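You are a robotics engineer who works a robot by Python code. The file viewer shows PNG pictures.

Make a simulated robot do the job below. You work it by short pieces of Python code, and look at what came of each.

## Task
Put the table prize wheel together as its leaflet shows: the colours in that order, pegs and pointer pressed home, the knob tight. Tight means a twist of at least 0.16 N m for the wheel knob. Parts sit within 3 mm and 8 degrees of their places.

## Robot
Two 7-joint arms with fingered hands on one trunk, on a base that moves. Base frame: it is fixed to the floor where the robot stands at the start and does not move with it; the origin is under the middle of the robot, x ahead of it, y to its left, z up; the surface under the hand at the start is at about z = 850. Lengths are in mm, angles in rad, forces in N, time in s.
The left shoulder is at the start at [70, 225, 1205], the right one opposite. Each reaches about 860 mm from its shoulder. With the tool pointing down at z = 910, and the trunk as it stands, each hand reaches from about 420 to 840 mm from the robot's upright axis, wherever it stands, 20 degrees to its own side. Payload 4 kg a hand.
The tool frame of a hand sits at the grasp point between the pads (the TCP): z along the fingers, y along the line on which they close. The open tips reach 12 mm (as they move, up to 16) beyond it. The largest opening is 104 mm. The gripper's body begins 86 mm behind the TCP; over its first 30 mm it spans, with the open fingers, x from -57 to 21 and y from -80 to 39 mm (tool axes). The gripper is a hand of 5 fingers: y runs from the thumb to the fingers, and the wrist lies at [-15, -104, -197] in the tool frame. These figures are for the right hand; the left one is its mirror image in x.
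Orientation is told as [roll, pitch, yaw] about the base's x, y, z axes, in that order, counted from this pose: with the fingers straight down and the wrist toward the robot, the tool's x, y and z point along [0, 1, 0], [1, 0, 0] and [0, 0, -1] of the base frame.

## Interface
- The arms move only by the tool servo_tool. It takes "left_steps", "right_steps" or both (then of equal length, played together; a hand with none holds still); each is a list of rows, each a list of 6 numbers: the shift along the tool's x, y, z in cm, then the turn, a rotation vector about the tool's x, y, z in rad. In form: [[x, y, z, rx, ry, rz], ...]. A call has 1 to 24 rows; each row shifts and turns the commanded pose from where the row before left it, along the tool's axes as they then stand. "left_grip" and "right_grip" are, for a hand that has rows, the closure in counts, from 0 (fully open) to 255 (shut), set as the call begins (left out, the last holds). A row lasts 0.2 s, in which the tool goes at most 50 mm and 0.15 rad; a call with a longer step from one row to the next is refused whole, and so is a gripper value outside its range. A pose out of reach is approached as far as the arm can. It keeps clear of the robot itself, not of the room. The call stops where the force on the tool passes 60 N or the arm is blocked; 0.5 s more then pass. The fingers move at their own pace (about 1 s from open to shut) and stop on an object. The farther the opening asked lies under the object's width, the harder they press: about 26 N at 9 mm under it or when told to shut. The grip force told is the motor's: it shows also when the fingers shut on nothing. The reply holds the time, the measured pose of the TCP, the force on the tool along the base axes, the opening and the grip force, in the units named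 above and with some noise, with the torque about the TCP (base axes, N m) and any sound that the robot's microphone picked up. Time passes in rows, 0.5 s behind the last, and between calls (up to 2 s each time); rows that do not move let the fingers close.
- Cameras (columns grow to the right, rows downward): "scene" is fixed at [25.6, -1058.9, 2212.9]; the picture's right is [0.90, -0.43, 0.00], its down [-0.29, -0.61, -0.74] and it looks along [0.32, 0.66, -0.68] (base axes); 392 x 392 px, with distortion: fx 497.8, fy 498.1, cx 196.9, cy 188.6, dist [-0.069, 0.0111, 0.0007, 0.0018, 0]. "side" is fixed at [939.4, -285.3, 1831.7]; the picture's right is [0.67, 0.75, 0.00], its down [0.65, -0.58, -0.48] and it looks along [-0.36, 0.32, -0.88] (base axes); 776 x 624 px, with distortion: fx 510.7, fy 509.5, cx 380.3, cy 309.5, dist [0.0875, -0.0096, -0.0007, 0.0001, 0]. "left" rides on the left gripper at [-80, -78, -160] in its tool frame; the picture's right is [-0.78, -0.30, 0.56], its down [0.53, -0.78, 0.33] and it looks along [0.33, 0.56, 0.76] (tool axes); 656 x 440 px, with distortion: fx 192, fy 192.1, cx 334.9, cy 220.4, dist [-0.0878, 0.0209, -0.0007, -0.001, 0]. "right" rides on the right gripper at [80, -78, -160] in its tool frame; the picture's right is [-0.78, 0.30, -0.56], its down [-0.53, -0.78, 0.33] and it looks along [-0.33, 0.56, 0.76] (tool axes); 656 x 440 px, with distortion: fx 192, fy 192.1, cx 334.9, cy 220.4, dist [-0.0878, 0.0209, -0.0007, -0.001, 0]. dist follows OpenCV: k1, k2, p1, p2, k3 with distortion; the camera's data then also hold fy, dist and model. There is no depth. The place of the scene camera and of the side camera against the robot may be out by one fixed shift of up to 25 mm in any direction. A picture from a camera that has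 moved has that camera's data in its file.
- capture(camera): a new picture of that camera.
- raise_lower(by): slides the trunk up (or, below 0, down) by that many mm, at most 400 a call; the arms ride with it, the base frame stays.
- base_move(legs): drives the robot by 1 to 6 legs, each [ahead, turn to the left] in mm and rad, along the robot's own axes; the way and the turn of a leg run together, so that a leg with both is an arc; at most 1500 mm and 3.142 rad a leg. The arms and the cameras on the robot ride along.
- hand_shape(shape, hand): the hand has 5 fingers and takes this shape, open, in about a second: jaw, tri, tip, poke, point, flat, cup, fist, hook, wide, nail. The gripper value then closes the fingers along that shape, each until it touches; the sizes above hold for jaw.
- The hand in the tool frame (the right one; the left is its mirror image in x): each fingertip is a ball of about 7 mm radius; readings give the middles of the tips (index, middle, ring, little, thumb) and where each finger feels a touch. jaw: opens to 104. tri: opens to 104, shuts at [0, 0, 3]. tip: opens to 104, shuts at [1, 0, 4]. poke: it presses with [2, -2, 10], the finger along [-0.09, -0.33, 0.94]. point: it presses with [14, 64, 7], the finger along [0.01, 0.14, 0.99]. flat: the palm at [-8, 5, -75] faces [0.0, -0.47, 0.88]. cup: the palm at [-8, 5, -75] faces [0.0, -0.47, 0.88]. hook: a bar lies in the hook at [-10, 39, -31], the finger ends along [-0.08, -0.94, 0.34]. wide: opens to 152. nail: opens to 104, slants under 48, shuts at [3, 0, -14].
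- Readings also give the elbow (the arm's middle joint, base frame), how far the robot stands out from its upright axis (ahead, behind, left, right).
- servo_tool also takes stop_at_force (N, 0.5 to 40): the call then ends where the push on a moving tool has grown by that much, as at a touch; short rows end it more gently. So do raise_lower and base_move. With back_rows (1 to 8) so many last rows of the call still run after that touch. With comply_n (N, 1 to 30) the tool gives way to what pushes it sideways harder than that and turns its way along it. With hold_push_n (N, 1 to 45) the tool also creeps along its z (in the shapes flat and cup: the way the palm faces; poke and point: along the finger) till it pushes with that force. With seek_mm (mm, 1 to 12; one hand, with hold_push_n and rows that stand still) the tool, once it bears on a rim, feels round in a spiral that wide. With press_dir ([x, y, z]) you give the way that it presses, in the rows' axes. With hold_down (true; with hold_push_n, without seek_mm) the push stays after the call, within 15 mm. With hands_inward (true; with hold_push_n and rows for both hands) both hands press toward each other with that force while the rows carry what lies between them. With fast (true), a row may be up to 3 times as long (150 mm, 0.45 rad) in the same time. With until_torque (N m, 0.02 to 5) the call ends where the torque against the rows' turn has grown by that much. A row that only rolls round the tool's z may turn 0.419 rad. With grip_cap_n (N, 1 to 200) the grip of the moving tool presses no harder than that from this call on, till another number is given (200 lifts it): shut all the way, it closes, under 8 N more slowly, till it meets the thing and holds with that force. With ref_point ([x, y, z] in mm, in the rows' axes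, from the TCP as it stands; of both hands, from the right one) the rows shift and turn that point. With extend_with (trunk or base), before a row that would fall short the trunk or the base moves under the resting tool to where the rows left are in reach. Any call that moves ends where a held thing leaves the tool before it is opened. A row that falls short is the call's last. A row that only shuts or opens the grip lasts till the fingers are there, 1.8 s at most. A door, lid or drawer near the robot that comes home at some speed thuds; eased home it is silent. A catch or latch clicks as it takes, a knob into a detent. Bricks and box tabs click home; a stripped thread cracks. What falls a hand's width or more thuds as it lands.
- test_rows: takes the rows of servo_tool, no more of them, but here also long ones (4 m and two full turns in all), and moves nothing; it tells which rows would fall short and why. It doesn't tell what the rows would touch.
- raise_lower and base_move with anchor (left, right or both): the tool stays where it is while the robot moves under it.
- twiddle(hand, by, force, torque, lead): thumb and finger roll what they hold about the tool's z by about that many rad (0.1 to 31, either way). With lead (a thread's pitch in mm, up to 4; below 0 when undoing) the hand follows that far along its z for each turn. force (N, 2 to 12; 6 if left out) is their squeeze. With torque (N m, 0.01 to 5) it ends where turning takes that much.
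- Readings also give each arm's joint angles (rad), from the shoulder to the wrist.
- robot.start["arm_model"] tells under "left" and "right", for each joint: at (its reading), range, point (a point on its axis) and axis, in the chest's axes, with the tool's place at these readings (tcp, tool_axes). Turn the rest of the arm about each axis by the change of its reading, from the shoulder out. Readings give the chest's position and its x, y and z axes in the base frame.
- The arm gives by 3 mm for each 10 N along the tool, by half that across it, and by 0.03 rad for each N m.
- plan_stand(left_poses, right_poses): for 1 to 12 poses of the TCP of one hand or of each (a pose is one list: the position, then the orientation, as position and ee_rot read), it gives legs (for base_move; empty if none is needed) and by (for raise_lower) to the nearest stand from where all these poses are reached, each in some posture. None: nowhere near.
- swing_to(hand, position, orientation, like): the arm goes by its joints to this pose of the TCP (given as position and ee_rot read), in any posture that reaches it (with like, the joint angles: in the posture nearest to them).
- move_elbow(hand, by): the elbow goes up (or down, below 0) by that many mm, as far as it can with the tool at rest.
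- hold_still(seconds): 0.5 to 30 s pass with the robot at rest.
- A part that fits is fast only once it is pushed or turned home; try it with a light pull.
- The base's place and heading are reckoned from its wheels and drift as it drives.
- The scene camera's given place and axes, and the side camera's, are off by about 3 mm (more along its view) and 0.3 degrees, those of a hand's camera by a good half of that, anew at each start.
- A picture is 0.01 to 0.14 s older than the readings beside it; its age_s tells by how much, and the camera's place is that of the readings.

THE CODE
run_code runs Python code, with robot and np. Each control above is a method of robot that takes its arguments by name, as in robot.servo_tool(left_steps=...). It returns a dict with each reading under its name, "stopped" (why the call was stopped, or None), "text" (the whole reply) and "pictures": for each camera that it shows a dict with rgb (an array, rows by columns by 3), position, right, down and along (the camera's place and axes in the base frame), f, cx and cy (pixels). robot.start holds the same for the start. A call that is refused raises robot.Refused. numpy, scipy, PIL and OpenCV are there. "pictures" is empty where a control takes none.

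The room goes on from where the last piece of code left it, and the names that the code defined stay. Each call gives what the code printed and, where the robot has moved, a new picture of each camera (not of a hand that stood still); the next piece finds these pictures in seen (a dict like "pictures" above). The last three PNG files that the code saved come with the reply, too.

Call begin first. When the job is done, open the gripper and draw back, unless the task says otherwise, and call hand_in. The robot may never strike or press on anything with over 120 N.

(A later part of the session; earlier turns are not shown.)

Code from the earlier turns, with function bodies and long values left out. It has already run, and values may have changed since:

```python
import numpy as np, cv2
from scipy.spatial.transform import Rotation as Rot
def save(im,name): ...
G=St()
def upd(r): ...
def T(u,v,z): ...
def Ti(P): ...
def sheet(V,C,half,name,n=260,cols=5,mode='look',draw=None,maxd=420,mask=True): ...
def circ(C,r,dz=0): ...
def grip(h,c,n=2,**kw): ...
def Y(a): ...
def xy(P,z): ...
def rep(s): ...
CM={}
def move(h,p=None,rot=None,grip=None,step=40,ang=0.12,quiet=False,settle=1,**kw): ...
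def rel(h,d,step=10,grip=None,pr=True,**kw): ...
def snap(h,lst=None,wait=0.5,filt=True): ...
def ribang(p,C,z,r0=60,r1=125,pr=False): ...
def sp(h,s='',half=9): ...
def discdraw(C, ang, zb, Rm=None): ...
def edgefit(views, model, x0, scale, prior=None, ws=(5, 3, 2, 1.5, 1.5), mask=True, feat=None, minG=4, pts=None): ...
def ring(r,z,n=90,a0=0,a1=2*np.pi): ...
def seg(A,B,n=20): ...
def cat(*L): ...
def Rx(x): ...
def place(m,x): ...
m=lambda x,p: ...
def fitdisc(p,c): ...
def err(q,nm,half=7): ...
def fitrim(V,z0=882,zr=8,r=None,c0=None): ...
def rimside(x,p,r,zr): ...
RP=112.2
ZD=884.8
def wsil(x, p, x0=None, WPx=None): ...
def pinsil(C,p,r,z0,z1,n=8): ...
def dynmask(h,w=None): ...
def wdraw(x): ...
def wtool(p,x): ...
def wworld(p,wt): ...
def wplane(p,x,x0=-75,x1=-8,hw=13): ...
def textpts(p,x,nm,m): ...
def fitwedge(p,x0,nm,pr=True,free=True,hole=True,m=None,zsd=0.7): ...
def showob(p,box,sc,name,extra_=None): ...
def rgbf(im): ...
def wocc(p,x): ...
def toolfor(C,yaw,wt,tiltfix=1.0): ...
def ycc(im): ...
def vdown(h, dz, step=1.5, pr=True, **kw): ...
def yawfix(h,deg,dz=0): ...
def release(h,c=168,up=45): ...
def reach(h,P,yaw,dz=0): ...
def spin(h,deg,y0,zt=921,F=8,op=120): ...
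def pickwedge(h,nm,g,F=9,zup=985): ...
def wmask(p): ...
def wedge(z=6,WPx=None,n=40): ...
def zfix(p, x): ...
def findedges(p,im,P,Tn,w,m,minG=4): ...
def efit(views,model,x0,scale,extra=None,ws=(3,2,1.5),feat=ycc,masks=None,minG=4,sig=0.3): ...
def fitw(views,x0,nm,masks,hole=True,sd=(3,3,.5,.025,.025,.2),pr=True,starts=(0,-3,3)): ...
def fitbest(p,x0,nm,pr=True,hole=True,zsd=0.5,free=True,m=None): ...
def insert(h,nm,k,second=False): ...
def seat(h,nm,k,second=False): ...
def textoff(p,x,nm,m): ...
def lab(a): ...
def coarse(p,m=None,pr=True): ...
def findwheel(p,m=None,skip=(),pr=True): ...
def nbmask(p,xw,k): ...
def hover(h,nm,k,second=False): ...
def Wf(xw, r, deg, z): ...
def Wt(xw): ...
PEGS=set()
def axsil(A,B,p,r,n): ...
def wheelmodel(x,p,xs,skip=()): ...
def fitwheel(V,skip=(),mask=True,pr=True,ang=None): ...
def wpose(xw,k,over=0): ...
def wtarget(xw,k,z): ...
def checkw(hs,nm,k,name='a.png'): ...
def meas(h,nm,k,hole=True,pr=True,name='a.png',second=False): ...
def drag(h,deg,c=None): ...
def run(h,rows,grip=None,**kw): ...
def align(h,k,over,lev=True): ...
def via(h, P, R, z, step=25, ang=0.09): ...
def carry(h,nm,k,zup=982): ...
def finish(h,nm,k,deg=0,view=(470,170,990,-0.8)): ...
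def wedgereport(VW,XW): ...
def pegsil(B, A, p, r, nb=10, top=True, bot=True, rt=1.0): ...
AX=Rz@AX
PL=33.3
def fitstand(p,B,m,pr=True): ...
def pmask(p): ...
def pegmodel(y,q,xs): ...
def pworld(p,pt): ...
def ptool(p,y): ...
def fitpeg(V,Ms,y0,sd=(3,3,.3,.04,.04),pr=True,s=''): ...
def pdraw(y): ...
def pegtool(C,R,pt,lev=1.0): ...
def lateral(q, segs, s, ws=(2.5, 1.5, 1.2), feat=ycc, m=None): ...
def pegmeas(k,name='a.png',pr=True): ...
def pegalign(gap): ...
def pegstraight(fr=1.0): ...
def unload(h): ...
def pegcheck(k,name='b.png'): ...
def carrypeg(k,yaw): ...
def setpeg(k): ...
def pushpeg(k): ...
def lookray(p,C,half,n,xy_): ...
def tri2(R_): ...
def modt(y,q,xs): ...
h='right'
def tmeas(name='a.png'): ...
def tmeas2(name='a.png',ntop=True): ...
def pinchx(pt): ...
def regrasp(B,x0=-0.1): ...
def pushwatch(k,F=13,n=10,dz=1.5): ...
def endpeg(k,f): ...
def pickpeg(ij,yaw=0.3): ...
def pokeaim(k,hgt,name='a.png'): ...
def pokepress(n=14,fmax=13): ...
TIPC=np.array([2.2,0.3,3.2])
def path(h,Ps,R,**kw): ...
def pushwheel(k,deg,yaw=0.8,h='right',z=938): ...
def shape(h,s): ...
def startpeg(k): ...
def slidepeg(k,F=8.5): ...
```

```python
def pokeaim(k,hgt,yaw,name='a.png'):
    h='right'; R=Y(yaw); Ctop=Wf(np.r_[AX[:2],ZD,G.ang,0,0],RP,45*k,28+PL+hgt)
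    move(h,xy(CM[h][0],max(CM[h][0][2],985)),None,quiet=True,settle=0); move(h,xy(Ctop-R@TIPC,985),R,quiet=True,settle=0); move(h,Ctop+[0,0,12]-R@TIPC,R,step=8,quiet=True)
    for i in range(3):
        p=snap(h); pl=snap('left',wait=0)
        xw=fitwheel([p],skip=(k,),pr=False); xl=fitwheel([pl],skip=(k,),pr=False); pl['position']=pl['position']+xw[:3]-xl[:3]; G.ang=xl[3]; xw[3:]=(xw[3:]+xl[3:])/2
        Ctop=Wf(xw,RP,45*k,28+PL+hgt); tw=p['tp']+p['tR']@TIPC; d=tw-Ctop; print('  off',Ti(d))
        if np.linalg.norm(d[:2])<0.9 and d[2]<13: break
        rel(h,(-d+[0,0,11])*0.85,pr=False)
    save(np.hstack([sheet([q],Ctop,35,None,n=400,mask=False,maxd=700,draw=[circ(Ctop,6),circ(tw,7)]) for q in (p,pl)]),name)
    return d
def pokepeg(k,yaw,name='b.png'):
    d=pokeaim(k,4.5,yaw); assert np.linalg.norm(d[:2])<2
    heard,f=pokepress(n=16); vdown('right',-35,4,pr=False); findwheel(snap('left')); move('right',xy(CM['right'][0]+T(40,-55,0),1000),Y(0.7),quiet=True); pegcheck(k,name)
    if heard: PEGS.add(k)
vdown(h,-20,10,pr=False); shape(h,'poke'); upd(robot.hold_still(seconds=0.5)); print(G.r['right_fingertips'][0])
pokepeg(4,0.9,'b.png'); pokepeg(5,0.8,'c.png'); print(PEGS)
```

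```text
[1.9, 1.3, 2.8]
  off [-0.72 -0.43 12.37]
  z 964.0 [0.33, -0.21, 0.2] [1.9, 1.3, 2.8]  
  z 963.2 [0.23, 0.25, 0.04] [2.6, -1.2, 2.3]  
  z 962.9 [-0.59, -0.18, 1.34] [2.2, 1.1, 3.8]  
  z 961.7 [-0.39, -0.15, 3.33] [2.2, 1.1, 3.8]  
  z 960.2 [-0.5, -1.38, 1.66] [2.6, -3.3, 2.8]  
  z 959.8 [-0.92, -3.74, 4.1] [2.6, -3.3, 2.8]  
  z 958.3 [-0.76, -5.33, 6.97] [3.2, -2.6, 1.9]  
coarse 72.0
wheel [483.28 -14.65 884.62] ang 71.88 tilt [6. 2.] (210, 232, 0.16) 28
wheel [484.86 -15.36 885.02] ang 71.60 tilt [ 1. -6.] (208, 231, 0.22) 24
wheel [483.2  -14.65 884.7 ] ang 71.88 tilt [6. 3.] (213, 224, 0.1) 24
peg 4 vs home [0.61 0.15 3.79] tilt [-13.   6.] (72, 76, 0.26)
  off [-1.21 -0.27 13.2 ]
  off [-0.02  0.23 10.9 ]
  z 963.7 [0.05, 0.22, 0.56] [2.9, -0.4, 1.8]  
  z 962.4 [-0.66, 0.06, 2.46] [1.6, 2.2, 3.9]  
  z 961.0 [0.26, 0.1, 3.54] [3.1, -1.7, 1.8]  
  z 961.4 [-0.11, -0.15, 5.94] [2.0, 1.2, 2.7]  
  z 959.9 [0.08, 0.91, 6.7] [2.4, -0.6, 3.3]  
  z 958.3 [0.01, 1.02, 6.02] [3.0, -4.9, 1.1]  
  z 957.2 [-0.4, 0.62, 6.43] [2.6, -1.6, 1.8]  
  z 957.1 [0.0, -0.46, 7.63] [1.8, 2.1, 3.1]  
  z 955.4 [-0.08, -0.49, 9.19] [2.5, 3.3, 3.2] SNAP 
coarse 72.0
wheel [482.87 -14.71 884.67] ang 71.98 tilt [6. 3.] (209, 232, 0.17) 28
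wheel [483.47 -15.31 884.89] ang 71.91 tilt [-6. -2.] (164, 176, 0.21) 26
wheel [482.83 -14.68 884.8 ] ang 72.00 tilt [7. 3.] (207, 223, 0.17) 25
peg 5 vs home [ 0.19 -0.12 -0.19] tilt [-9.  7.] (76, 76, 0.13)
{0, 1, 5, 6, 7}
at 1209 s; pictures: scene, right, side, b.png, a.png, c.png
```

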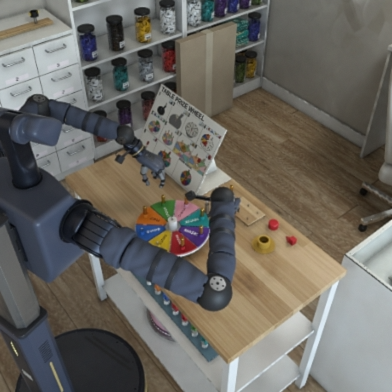

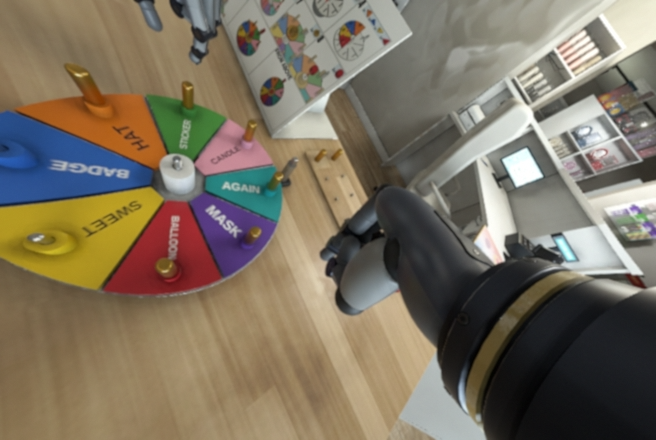

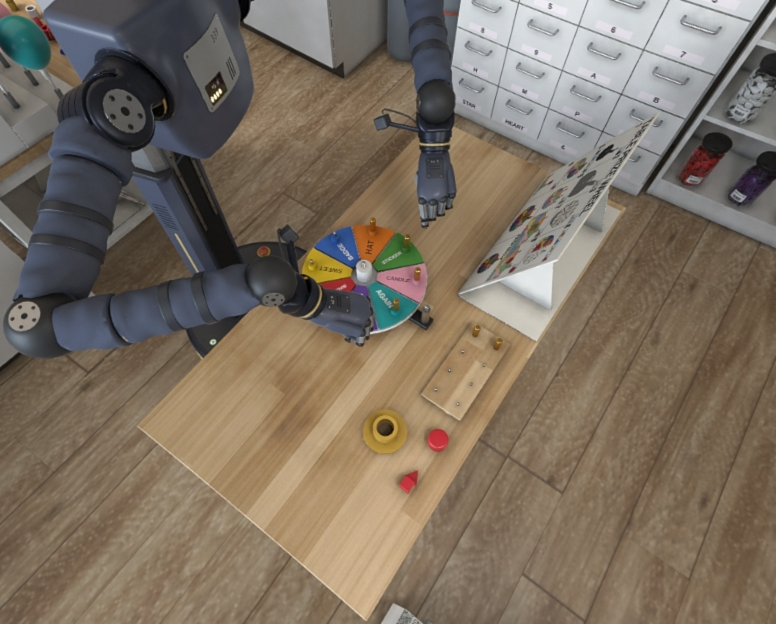

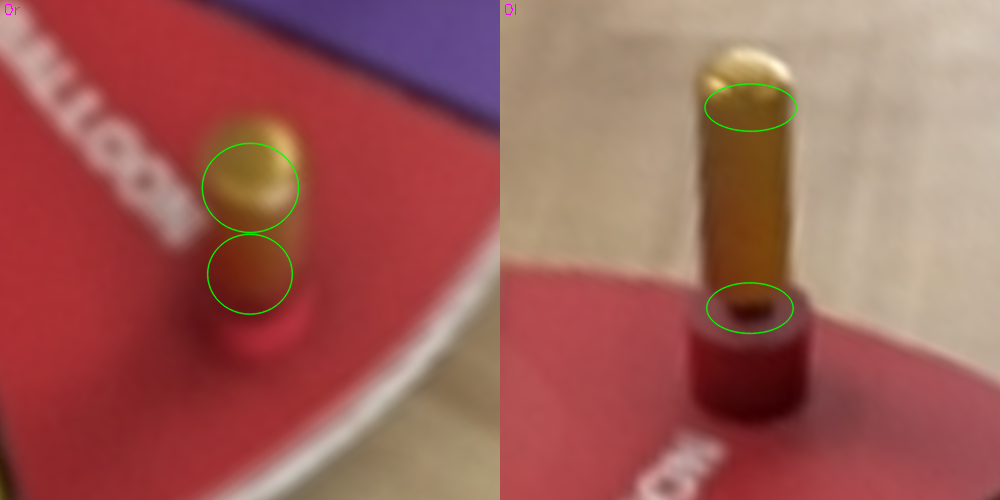

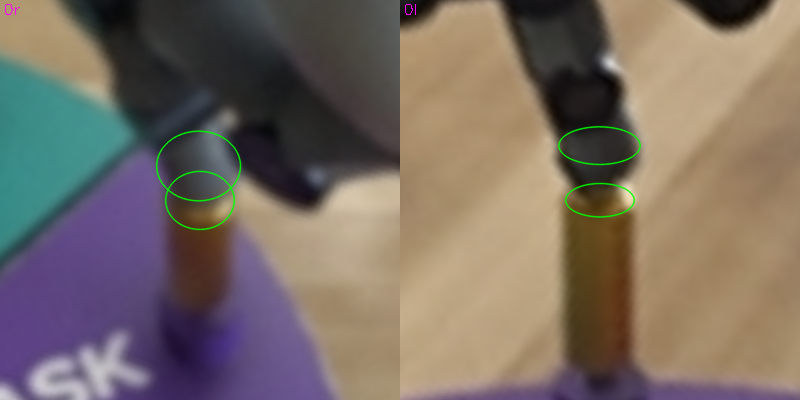

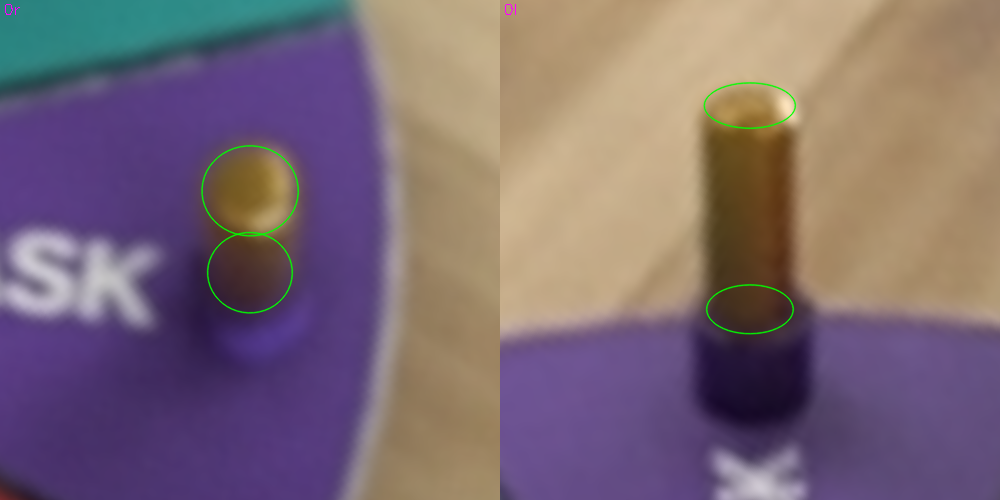

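```python
pushwheel(5,87); d=pokeaim(4,4.5,0.8)
```

```text
right uvz [592.7  14.3 940.7] cmd [592.5  15.3 941. ] rot [-0.002, -0.007, 0.804] F [0.2, 0.6, -0.4] T [0.0, 0.0, -0.02] w 0.2 gf 0.1 stop: None
   >> right_touch: [[8.7, 4.8, -4.8], -, -, -, -]
coarse 158.5
wheel [483.24 -14.82 884.54] ang 158.60 tilt [ 3. -2.] (222, 241, 0.19) 27
  off [ 0.27  0.18 12.46]
at 1227 s; pictures: scene, right, side, a.png
```

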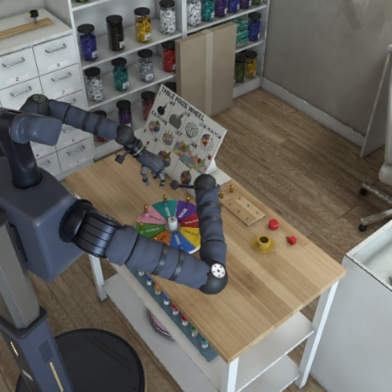

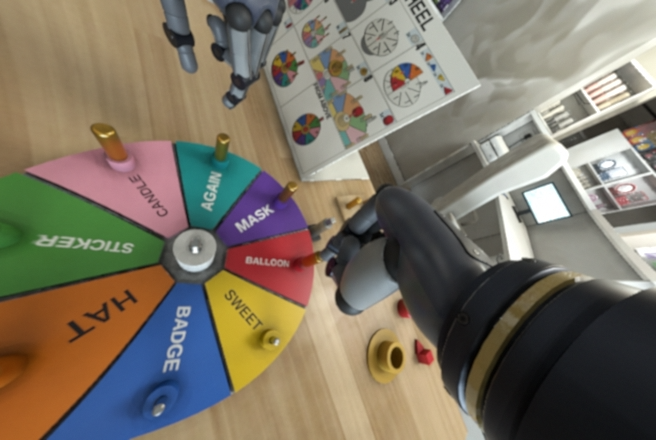

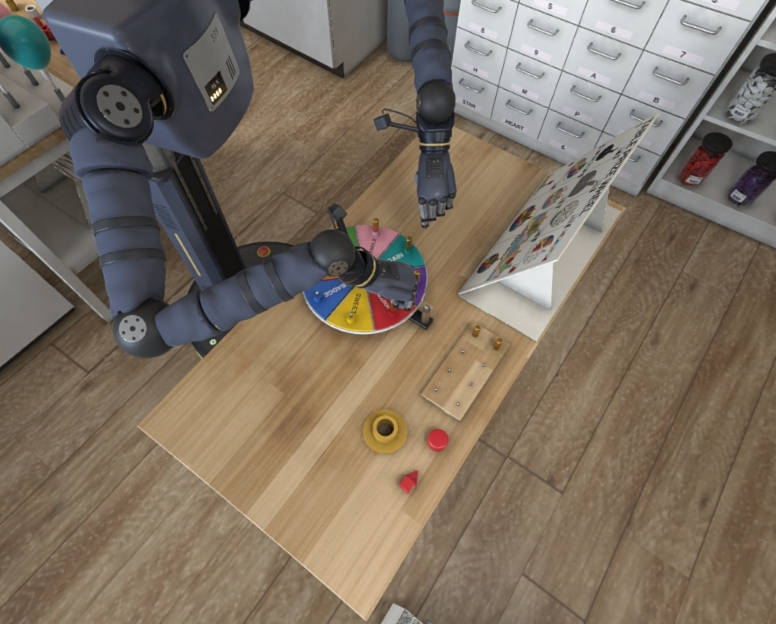

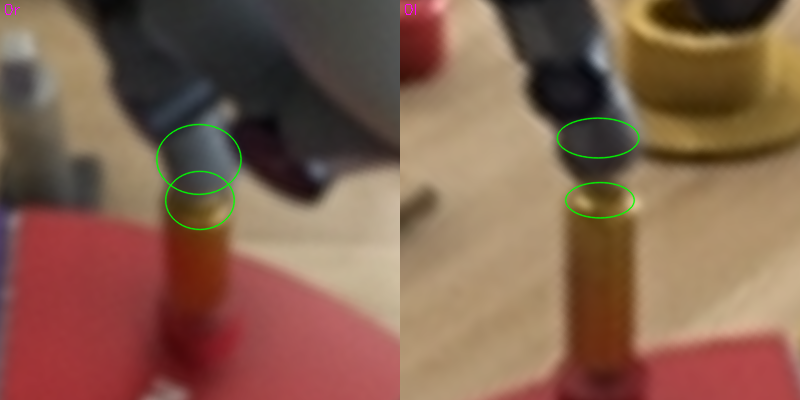

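```python
heard,f=pokepress(n=16); vdown('right',-35,4,pr=False); findwheel(snap('left')); move('right',T(630,-120,1000),Y(0.7),quiet=True); pegcheck(4)
if heard: PEGS.add(4)
```

```text
z 964.5 [-0.02, 0.56, 0.42] [2.5, -0.3, 3.2]  
  z 963.6 [0.26, 0.22, 2.08] [2.5, -0.3, 3.2]  
  z 963.2 [0.81, -0.14, 2.23] [2.5, -0.3, 3.2]  
  z 960.1 [0.62, 0.08, 2.72] [3.0, -0.8, 1.8]  
  z 960.1 [0.82, 0.15, 2.81] [2.9, -3.6, 1.0]  
  z 956.3 [-0.78, -0.83, 0.74] [2.7, -3.0, 1.8]  
  z 955.4 [0.23, -0.14, -0.12] [1.9, -0.9, 3.0]  
  z 955.3 [0.19, 0.07, -0.2] [1.9, -0.9, 3.0]  
  z 953.3 [0.34, 0.27, 0.24] [1.9, -0.9, 3.0]  
  z 951.3 [0.21, -0.09, -0.2] [1.9, -0.9, 3.0]  
  z 949.9 [0.16, -0.11, -0.01] [1.9, -0.9, 3.0]  
  z 948.2 [-0.06, 0.17, -0.2] [1.9, -0.9, 3.0]  
  z 947.5 [-0.11, -0.45, 0.38] [1.9, -0.9, 3.0]  
  z 945.9 [0.09, -0.24, -0.04] [1.9, -0.9, 3.0]  
  z 945.6 [-0.13, -0.23, -0.16] [1.9, -0.9, 3.0]  
  z 943.2 [0.35, -0.25, 0.28] [1.9, -0.9, 3.0]  
coarse 166.5
wheel [483.4  -15.08 884.65] ang 166.39 tilt [ 4. -2.] (220, 238, 0.19) 28
wheel [484.69 -14.45 884.75] ang 166.25 tilt [3. 4.] (138, 148, 0.18) 20
wheel [483.34 -14.99 884.8 ] ang 166.39 tilt [5. 0.] (219, 230, 0.2) 24
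peg 4 vs home [ 0.45 -0.25  0.12] tilt [-6.  1.] (64, 76, 0.18)
at 1251 s; pictures: scene, right, side, b.png
```

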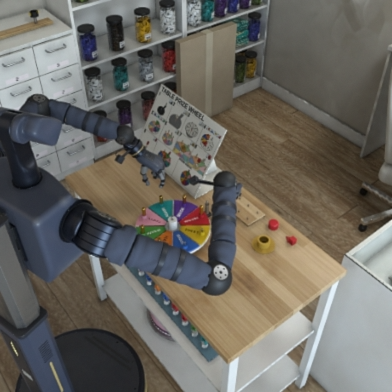

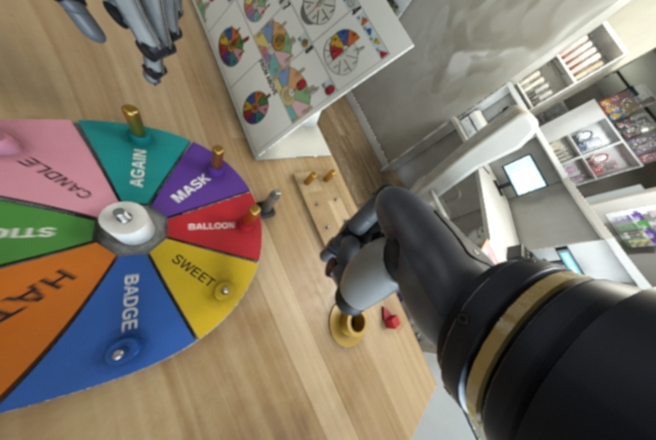

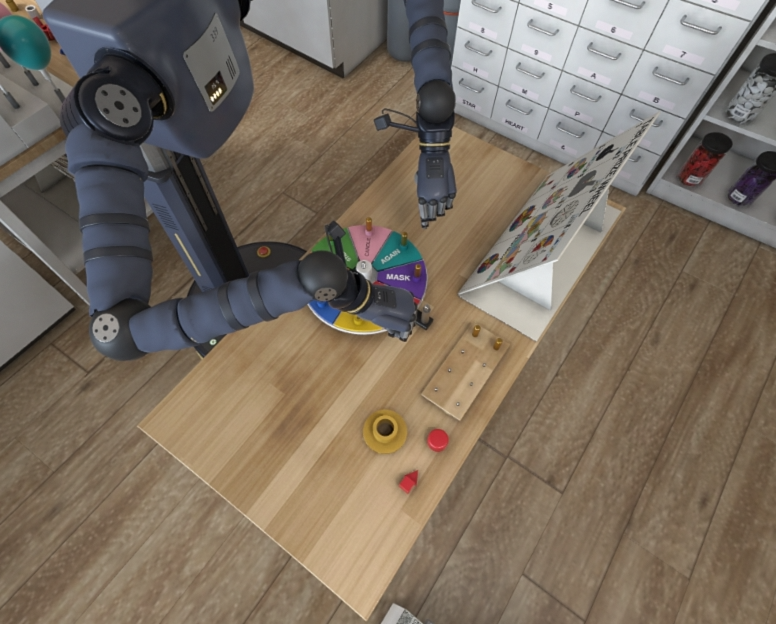

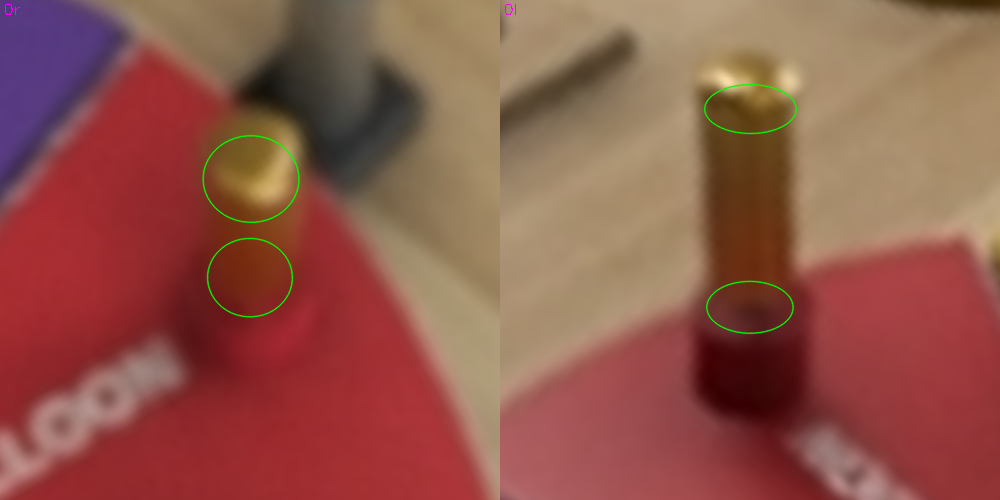

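```python
def Rpoke(yaw,fr=1.0):
    f=np.array([-0.09,-0.33,0.94]); f/=np.linalg.norm(f); rv=np.cross(f,[0,0,1.]); rv*=np.arccos(f[2])/np.linalg.norm(rv)
    return Y(yaw)@Rot.from_rotvec(rv*fr).as_matrix()
def pokeaim(k,hgt,yaw,name='a.png'):
    h='right'; R=Rpoke(yaw); Ctop=Wf(np.r_[AX[:2],ZD,G.ang,0,0],RP,45*k,28+PL+hgt)
    move(h,xy(CM[h][0],max(CM[h][0][2],985)),None,quiet=True,settle=0); move(h,xy(Ctop-R@TIPC,985),R,quiet=True,settle=0); move(h,Ctop+[0,0,12]-R@TIPC,R,step=8,quiet=True)
    for i in range(3):
        p=snap(h); pl=snap('left',wait=0)
        xw=fitwheel([p],skip=(k,),pr=False); xl=fitwheel([pl],skip=(k,),pr=False); pl['position']=pl['position']+xw[:3]-xl[:3]; G.ang=xl[3]; xw[3:]=(xw[3:]+xl[3:])/2
        Ctop=Wf(xw,RP,45*k,28+PL+hgt); tw=p['tp']+p['tR']@TIPC; d=tw-Ctop; print('  off',Ti(d))
        if np.linalg.norm(d[:2])<0.7 and d[2]<13: break
        if i<2: rel(h,(-d+[0,0,11])*0.85,pr=False)
    save(np.hstack([sheet([q],Ctop,35,None,n=400,mask=False,maxd=700,draw=[circ(Ctop,6),circ(tw,7)]) for q in (p,pl)]),name)
    return d
def pokepress(n=14,fmax=13):
    h='right'; heard=0; fm=0
    for i in range(n):
        r=vdown(h,1.3,0.65,pr=False); s='snap' in r['text']; st=r['stopped']; r=upd(robot.hold_still(seconds=0.5)); s|='snap' in r['text']; f=r['right_mean force'][2]; fm=max(fm,f)
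        print('  z %.1f'%r['right_position'][2],r['right_mean force'],r['right_fingertips'][0],'SNAP' if s else '',st or '')
        if heard or s: heard+=1
        if f>fmax or heard>=3 or (heard and f>9) or st or np.linalg.norm(r['right_mean force'][:2])>4 or (fm>2 and f<0.9): break
    return heard,f
print(Rpoke(0.3)@[-0.09,-0.33,0.94]); d=pokeaim(4,4.5,0.2)
```

```text
[ 0.  0. -1.]
  off [-0.97 -0.47 10.88]
  off [-0.19  0.35 10.84]
at 1255 s; pictures: scene, right, side, a.png
```

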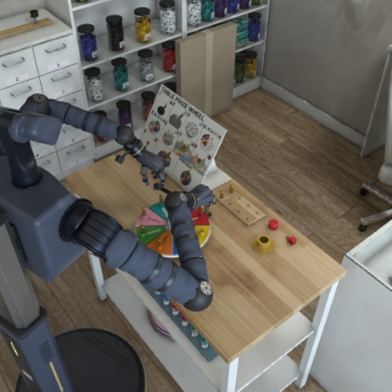

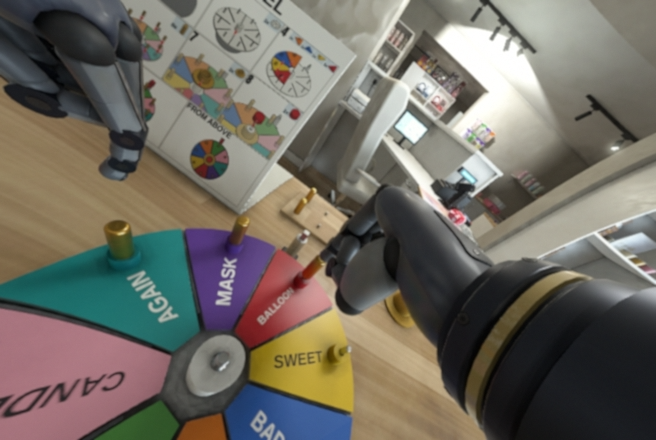

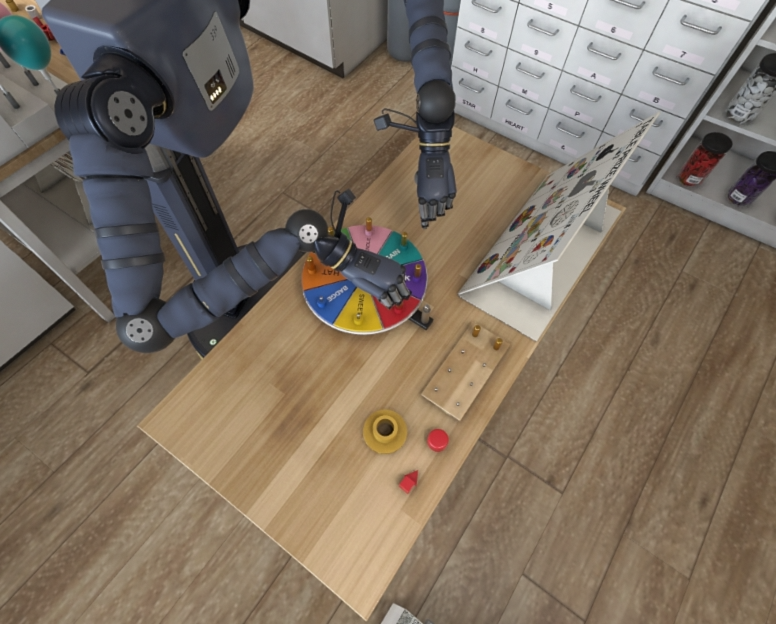

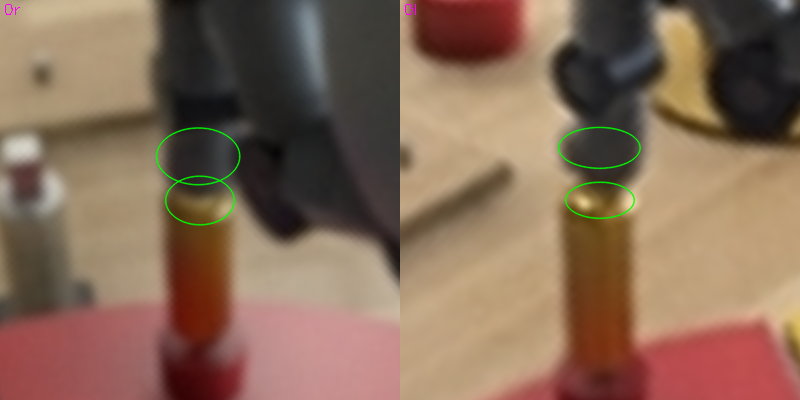

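```python
rel(h,T(1.4,0.3,0),pr=False); heard,f=pokepress(n=14); vdown('right',-35,4,pr=False); findwheel(snap('left')); move('right',T(630,-120,1000),Y(0.7),quiet=True); pegcheck(4)
if heard: PEGS.add(4)
```

```text
z 962.9 [0.33, -0.1, -0.18] [1.9, -0.9, 3.0]  
  z 962.2 [-0.01, -0.09, 0.53] [1.9, -0.9, 3.0]  
  z 962.1 [0.0, -0.05, 0.59] [2.0, 0.8, 3.0]  
  z 959.2 [0.25, 0.14, 2.05] [1.4, -0.5, 3.0]  
  z 958.9 [0.75, -0.01, 2.95] [1.4, -0.5, 3.0]  
  z 957.7 [0.37, -0.21, 3.62] [2.1, 2.3, 4.4]  
  z 958.0 [0.27, -0.35, 3.91] [2.1, 0.7, 3.2]  
  z 958.0 [1.32, -0.36, 5.49] [2.7, -2.5, 1.8]  
  z 956.4 [-0.25, 0.1, 6.28] [1.5, 1.7, 3.4]  
  z 956.1 [0.71, -0.31, 8.21] [1.2, 0.2, 2.7]  
  z 954.6 [0.26, 0.17, 6.97] [1.2, 0.2, 2.7]  
  z 951.7 [0.04, -0.07, 6.46] [2.0, -0.5, 3.1] SNAP 
  z 951.5 [-1.69, 0.01, 6.36] [2.7, 2.5, 4.6]  
  z 951.3 [-1.74, 0.37, 8.34] [2.7, 2.5, 4.6]  
coarse 167.0
wheel [482.74 -14.91 884.68] ang 166.66 tilt [ 5. -0.] (222, 238, 0.18) 28
wheel [482.94 -14.38 883.84] ang 166.61 tilt [0. 3.] (140, 148, 0.2) 20
wheel [482.71 -14.86 884.73] ang 166.67 tilt [ 4. -1.] (216, 230, 0.2) 24
peg 4 vs home [ 0.33 -0.25  0.34] tilt [-14.  -0.] (72, 76, 0.22)
at 1279 s; pictures: scene, right, side, b.png
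```

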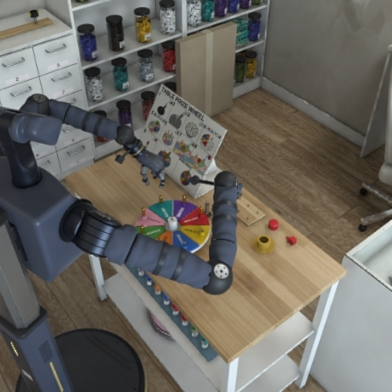

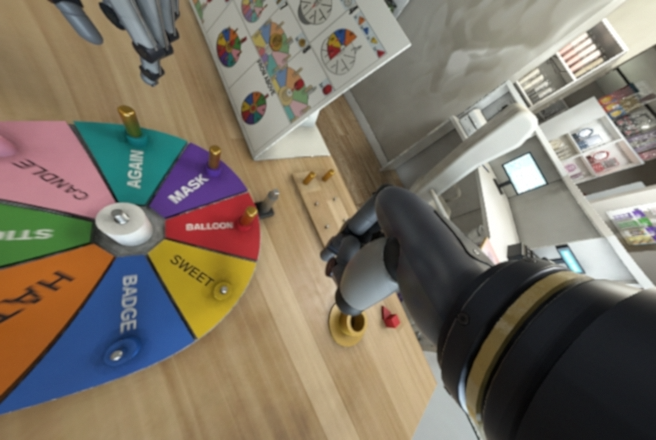

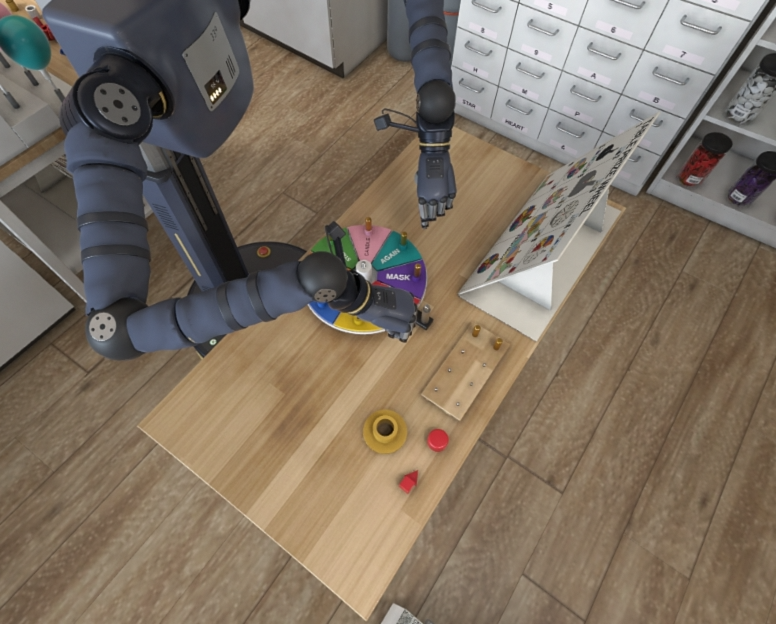

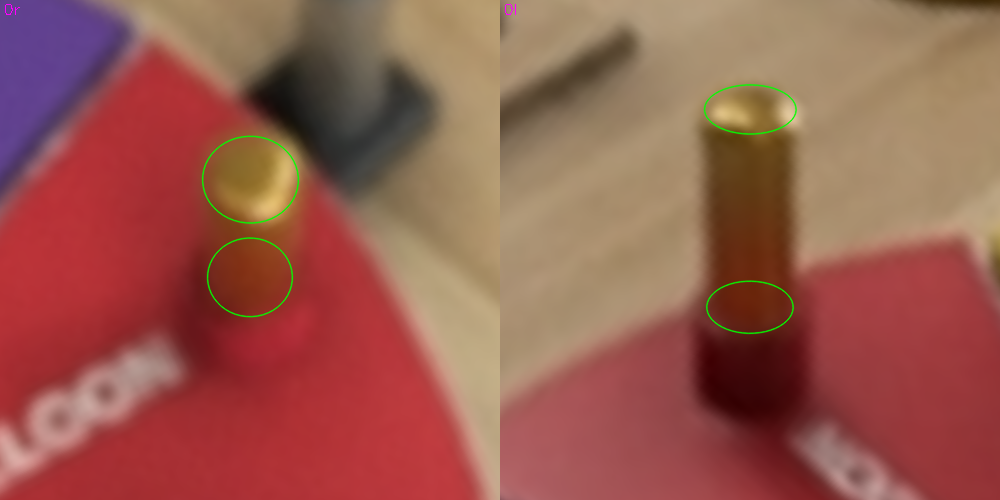

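```python
shape(h,'tip'); pickpeg((0,0),0.5); carrypeg(3,0.8); startpeg(3); slidepeg(3)
```

```text
peg at [ 0.03 -0.09] (27, 27, 0.1)
  pre [ 0.01  0.19 23.45] (18, 19, 0.12)
  post [ 0.18  0.56 23.45] pinch x 0.38 [[1.2, 7.9, 4.1], None, None, None, [0.9, -5.4, 3.1]]
 peg [743.98  22.18 875.58] tilt [-10.   2.] ((30, 30, 0.11), 'rgbf') tool [ 0.2   0.85 23.46] axis [12.  8.]
right uvz [743.8  20.9 899.8] cmd [743.4  21.5 899. ] rot [0.005, 0.0, 0.497] F [0.19, 0.19, -0.45] T [0.04, -0.04, 0.0] w 10.4 gf 8.0 stop: None
   >> right_touch: [[0.9, 8.4, 4.4], -, -, -, [0.3, -4.6, 3.2]]
pinch x 0.4311313226655466
  off uv [ 0.33 -0.32] (own [ 0.31 -0.33] side 0.17 vs 0.14 (20, 20, 0.07) (26, 26, 0.21) ) gap 12.4
  off uv [-0.29  0.78] (own [-1.08  0.4 ] side 0.37 vs -0.80 (20, 20, 0.07) (26, 26, 0.25) ) gap 4.4
  off uv [0.21 0.54] (own [-0.45  0.22] side 0.67 vs -0.30 (20, 20, 0.05) (26, 26, 0.22) ) gap 3.9
  tilt [ 5.64 -8.37] pinch x 0.43382375978108845
right uvz [ 542.4 -111.5  944.2] cmd [ 542.2 -111.9  944. ] rot [0.012, 0.013, 0.794] F [0.0, 0.2, 2.4] T [0.02, -0.03, 0.02] w 8.9 gf 8.3 stop: None
   >> right_touch: [[0.3, 8.5, 4.0], -, -, -, [1.1, -3.4, 2.4]]
  off uv [0.25 0.25] (own [-0.42 -0.08] side 0.58 vs -0.42 (20, 20, 0.06) (23, 26, 0.29) ) gap -1.9
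pinch x 0.3227418374442222 tilt [-32.36 -20.47]
  z 941.0 cmd 942.4 F [0.04, 0.29, 1.91] w 10.5 px 0.27 
  z 940.5 cmd 940.9 F [0.2, 0.02, 3.0] w 10.6 px 0.06 
  z 939.5 cmd 939.6 F [0.18, -0.55, 3.88] w 11.0 px -0.01 
coarse 166.5
wheel [482.82 -14.77 884.77] ang 166.38 tilt [ 6. -1.] (225, 246, 0.19) 28
wheel [483.85 -14.66 885.42] ang 166.52 tilt [4. 7.] (229, 252, 0.21) 26
wheel [482.82 -14.8  884.72] ang 166.40 tilt [ 5. -1.] (223, 238, 0.19) 25
peg 3 vs home [-0.1   0.03  2.61] tilt [-14.   2.] (70, 76, 0.14)
at 1317 s; pictures: scene, right, side, a.png, b.png
```

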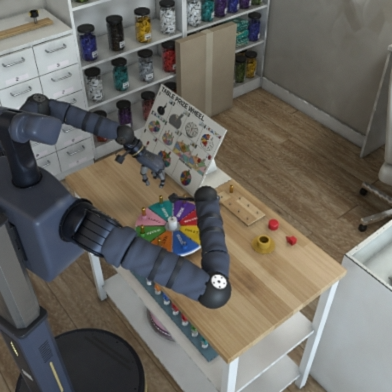

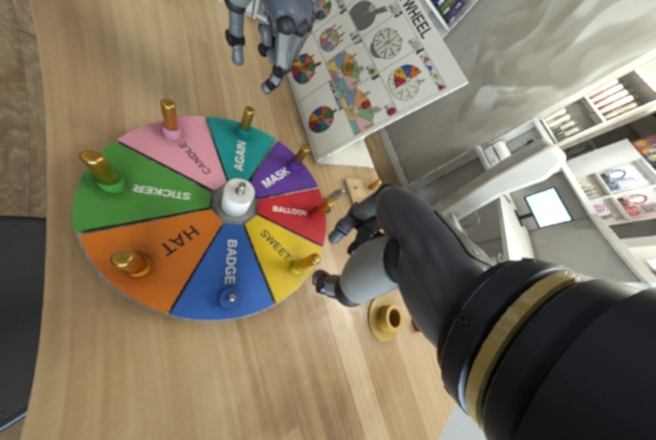

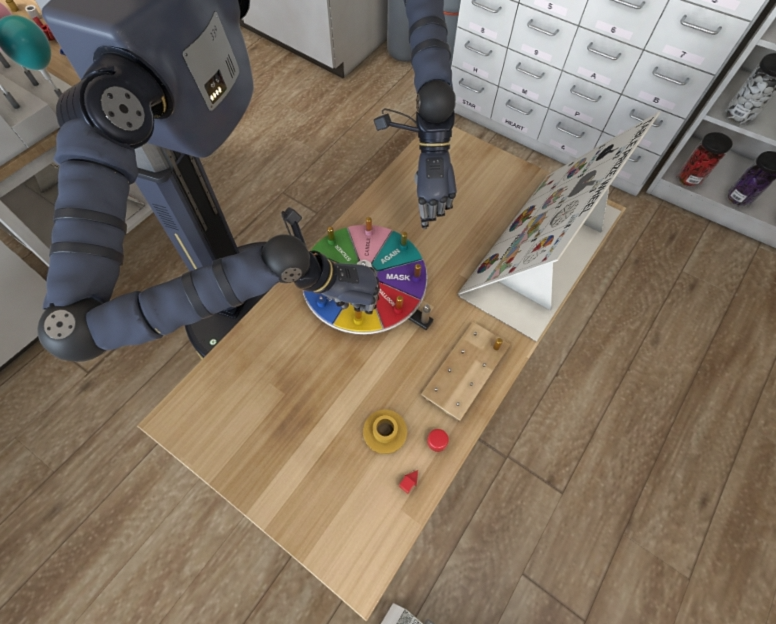

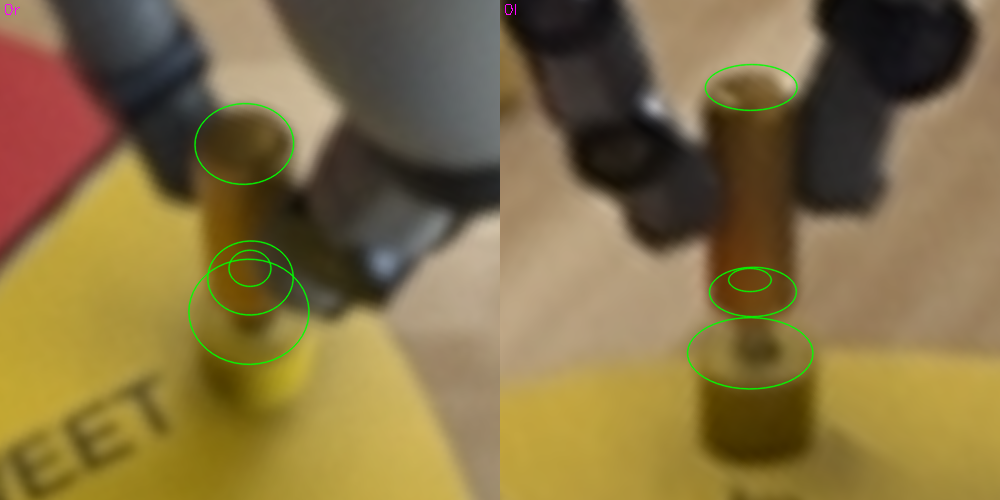

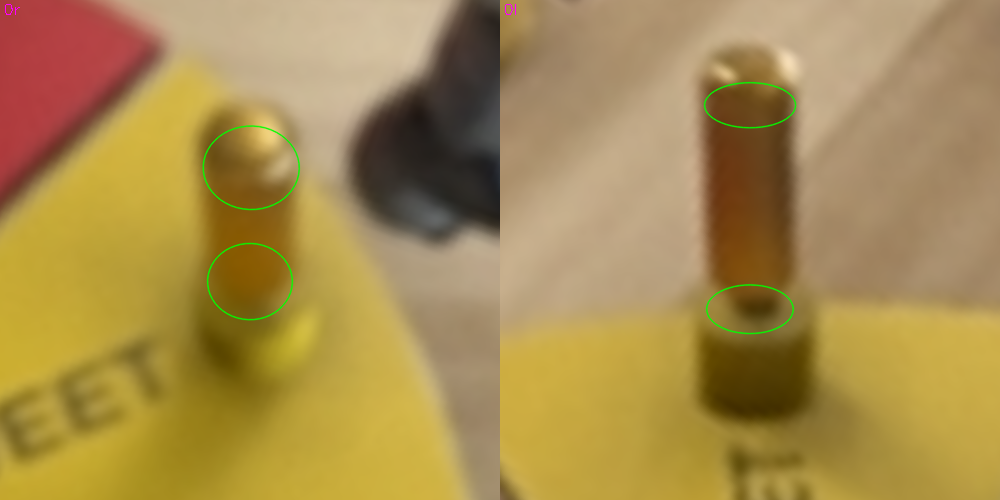

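```python
pickpeg((1,0),0.5); carrypeg(2,0.9); startpeg(2); slidepeg(2)
```

```text
peg at [-0.62  0.18] (28, 28, 0.02)
  pre [ 0.03 -0.19 23.26] (21, 21, 0.14)
  post [ 0.02 -0.6  23.27] pinch x -0.28 [[0.4, 5.8, 5.0], None, None, None, [0.1, -7.3, 2.1]]
 peg [791.14  22.1  875.6 ] tilt [29. -8.] ((31, 32, 0.1), 'ycc') tool [ 0.38 -1.83 23.26] axis [-19. -20.]
right uvz [792.9  22.6 899.1] cmd [792.8  22.6 898.9] rot [-0.002, -0.005, 0.493] F [0.03, -0.43, -0.39] T [-0.01, 0.05, 0.02] w 8.5 gf 8.3 stop: None
   >> right_touch: [[1.6, 5.8, 3.8], -, -, -, [1.1, -7.7, 2.5]]
pinch x 0.0143753544671118
  off uv [ 0.63 -1.02] (own [ 0.79 -1.  ] side 0.40 vs 0.62 (18, 20, 0.15) (26, 26, 0.19) ) gap 11.3
  off uv [-0.29 -0.09] (own [-0.4  -0.11] side -0.26 vs -0.41 (18, 20, 0.16) (26, 26, 0.19) ) gap 3.3
  tilt [0.52 6.68] pinch x 0.03480530598258455
right uvz [ 458.8 -123.8  944.2] cmd [ 458.4 -122.9  943.5] rot [-0.004, -0.002, 0.897] F [0.4, 0.2, 2.4] T [0.01, 0.0, 0.0] w 8.5 gf 8.5 stop: None
   >> right_touch: [[0.9, 5.0, 4.2], -, -, -, [0.2, -8.3, 3.1]]
  off uv [0.14 0.39] (own [-0.34  0.31] side 0.36 vs -0.29 (19, 20, 0.14) (25, 26, 0.18) ) gap -3.7
pinch x 0.0313387816486666 tilt [-14.71  15.87]
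  z 943.2 cmd 942.4 F [-0.1, -0.13, 3.16] w 8.5 px -0.07 
  z 940.7 cmd 941.0 F [-0.08, -0.36, 2.42] w 7.5 px 0.28 
  z 939.4 cmd 939.7 F [-0.25, -0.26, 3.51] w 7.5 px 0.15 
  z 940.2 cmd 938.5 F [-0.16, -0.5, 4.26] w 7.5 px 0.05 
coarse 166.0
wheel [483.14 -14.72 884.72] ang 166.11 tilt [ 5. -2.] (214, 246, 0.19) 28
wheel [483.54 -14.84 885.65] ang 166.13 tilt [-1.  5.] (165, 185, 0.15) 20
wheel [483.16 -14.69 884.75] ang 166.13 tilt [ 5. -3.] (216, 238, 0.19) 26
peg 2 vs home [-0.13  0.31  4.18] tilt [-6.  2.] (75, 76, 0.23)
at 1352 s; pictures: scene, right, side, a.png, b.png
```

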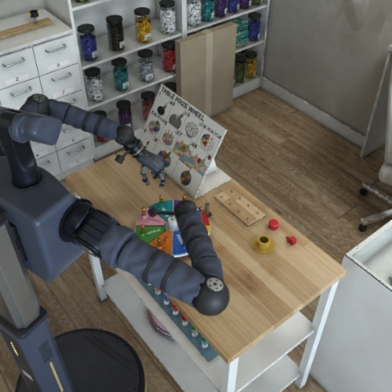

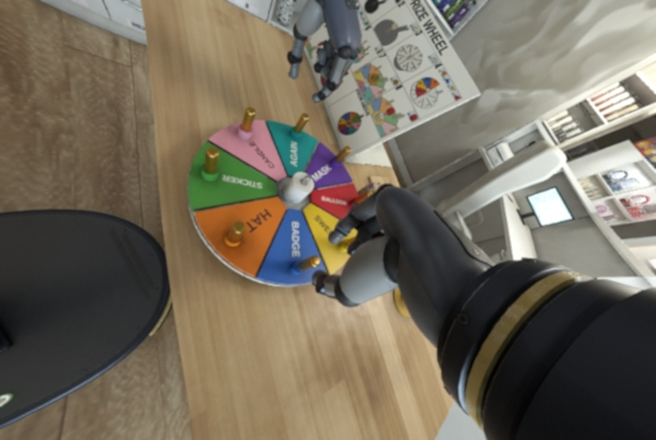

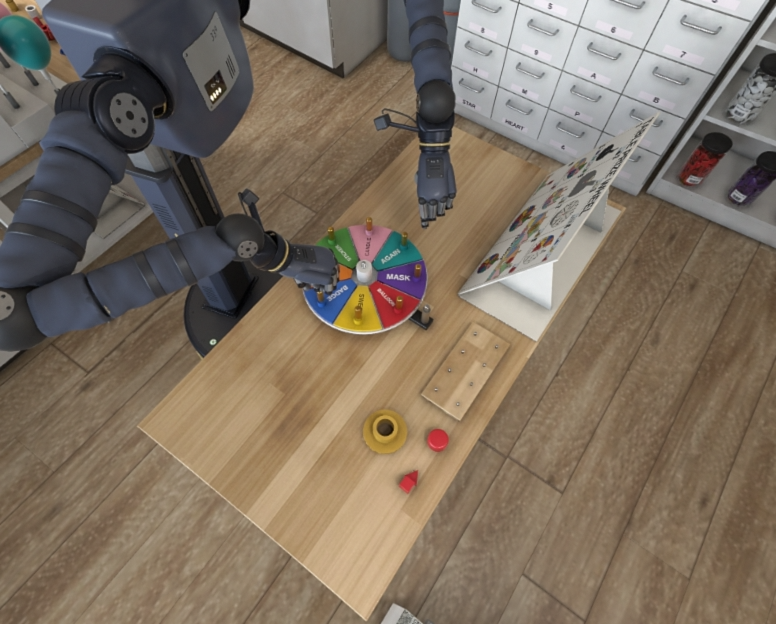

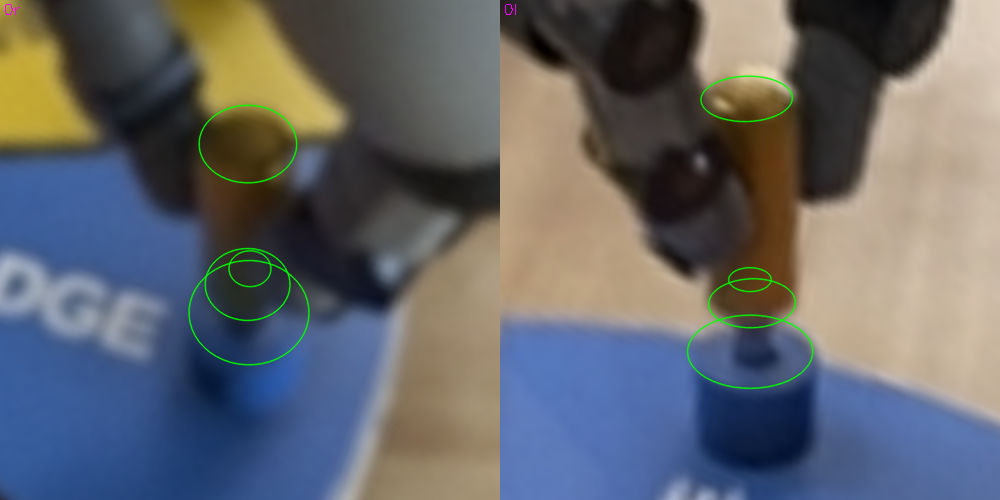

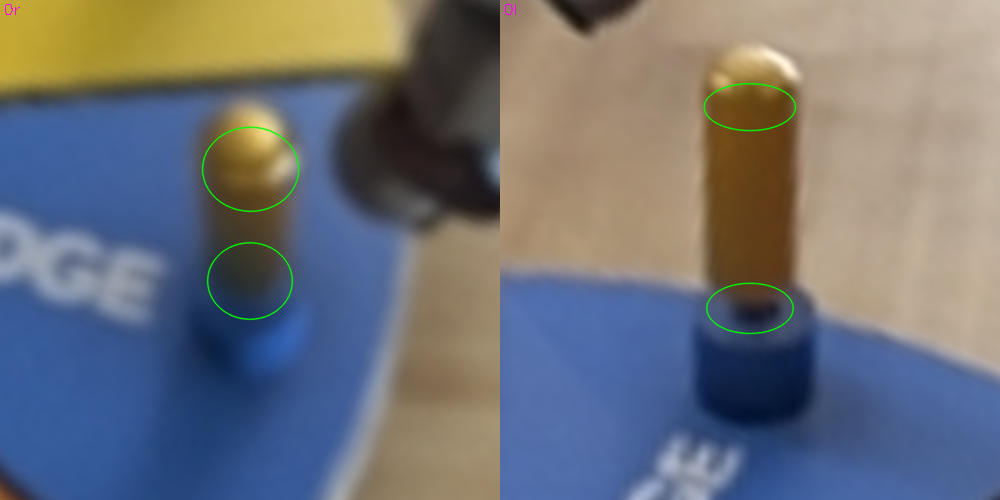

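```python
vdown(h,-20,10,pr=False); shape(h,'poke'); upd(robot.hold_still(seconds=0.5))
pushwheel(4,48); d=pokeaim(3,4.8,0.15); assert np.linalg.norm(d[:2])<1.5
rel(h,T(1.4,0.2,0)-np.r_[d[:2],0]*0.5,pr=False); heard,f=pokepress(n=16); vdown('right',-35,4,pr=False); findwheel(snap('left')); move('right',T(630,-120,1000),Y(0.7),quiet=True); pegcheck(3)
if heard: PEGS.add(3)
```

```text
right uvz [585.2  32.5 940.6] cmd [585.   33.7 941.1] rot [0.0, 0.0, 0.798] F [0.2, -1.3, 1.1] T [0.03, 0.0, 0.02] w 0.0 gf 0.1 stop: None
coarse -147.0
wheel [482.76 -14.61 885.25] ang -146.59 tilt [8. 1.] (223, 246, 0.19) 30
  off [ 0.19 -0.27 12.66]
  z 964.0 [0.26, -0.02, 0.18] [2.6, -0.9, 1.9]  
  z 962.4 [0.03, 0.18, 0.37] [2.6, -0.9, 1.9]  
  z 961.6 [0.27, 0.28, 0.46] [2.4, -0.6, 3.5]  
  z 960.6 [-0.16, 0.11, 1.28] [2.8, 3.6, 4.4]  
  z 959.6 [1.14, -0.08, 2.6] [1.4, 0.8, 2.9]  
  z 959.3 [1.53, 0.22, 3.35] [1.4, 0.8, 2.9]  
  z 959.0 [1.92, 0.11, 4.72] [2.5, 0.0, 3.0]  
  z 957.7 [1.35, -0.12, 5.6] [3.5, -1.1, 2.8]  
  z 956.9 [-0.42, 0.23, 5.52] [1.2, 3.0, 4.2]  
  z 956.1 [0.18, -0.31, 6.9] [2.9, 4.3, 4.0]  
  z 955.7 [0.46, 0.09, 8.49] [3.2, 3.2, 3.5]  
  z 954.3 [0.49, -0.28, 6.33] [3.2, 3.2, 3.5] SNAP 
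  z 952.7 [-0.21, -0.16, 6.88] [3.2, 3.2, 3.5]  
  z 953.7 [-0.1, 0.13, 7.81] [3.2, 3.2, 3.5]  
coarse -147.5
wheel [482.62 -14.86 885.16] ang -147.09 tilt [8. 1.] (221, 246, 0.18) 30
wheel [483.62 -14.51 883.23] ang -146.95 tilt [-3.  4.] (141, 155, 0.18) 20
wheel [482.58 -14.79 885.22] ang -147.09 tilt [8. 1.] (220, 238, 0.18) 26
peg 3 vs home [ 0.08 -0.5   0.61] tilt [-9.  5.] (72, 76, 0.16)
at 1397 s; pictures: scene, right, side, a.png, b.png
```

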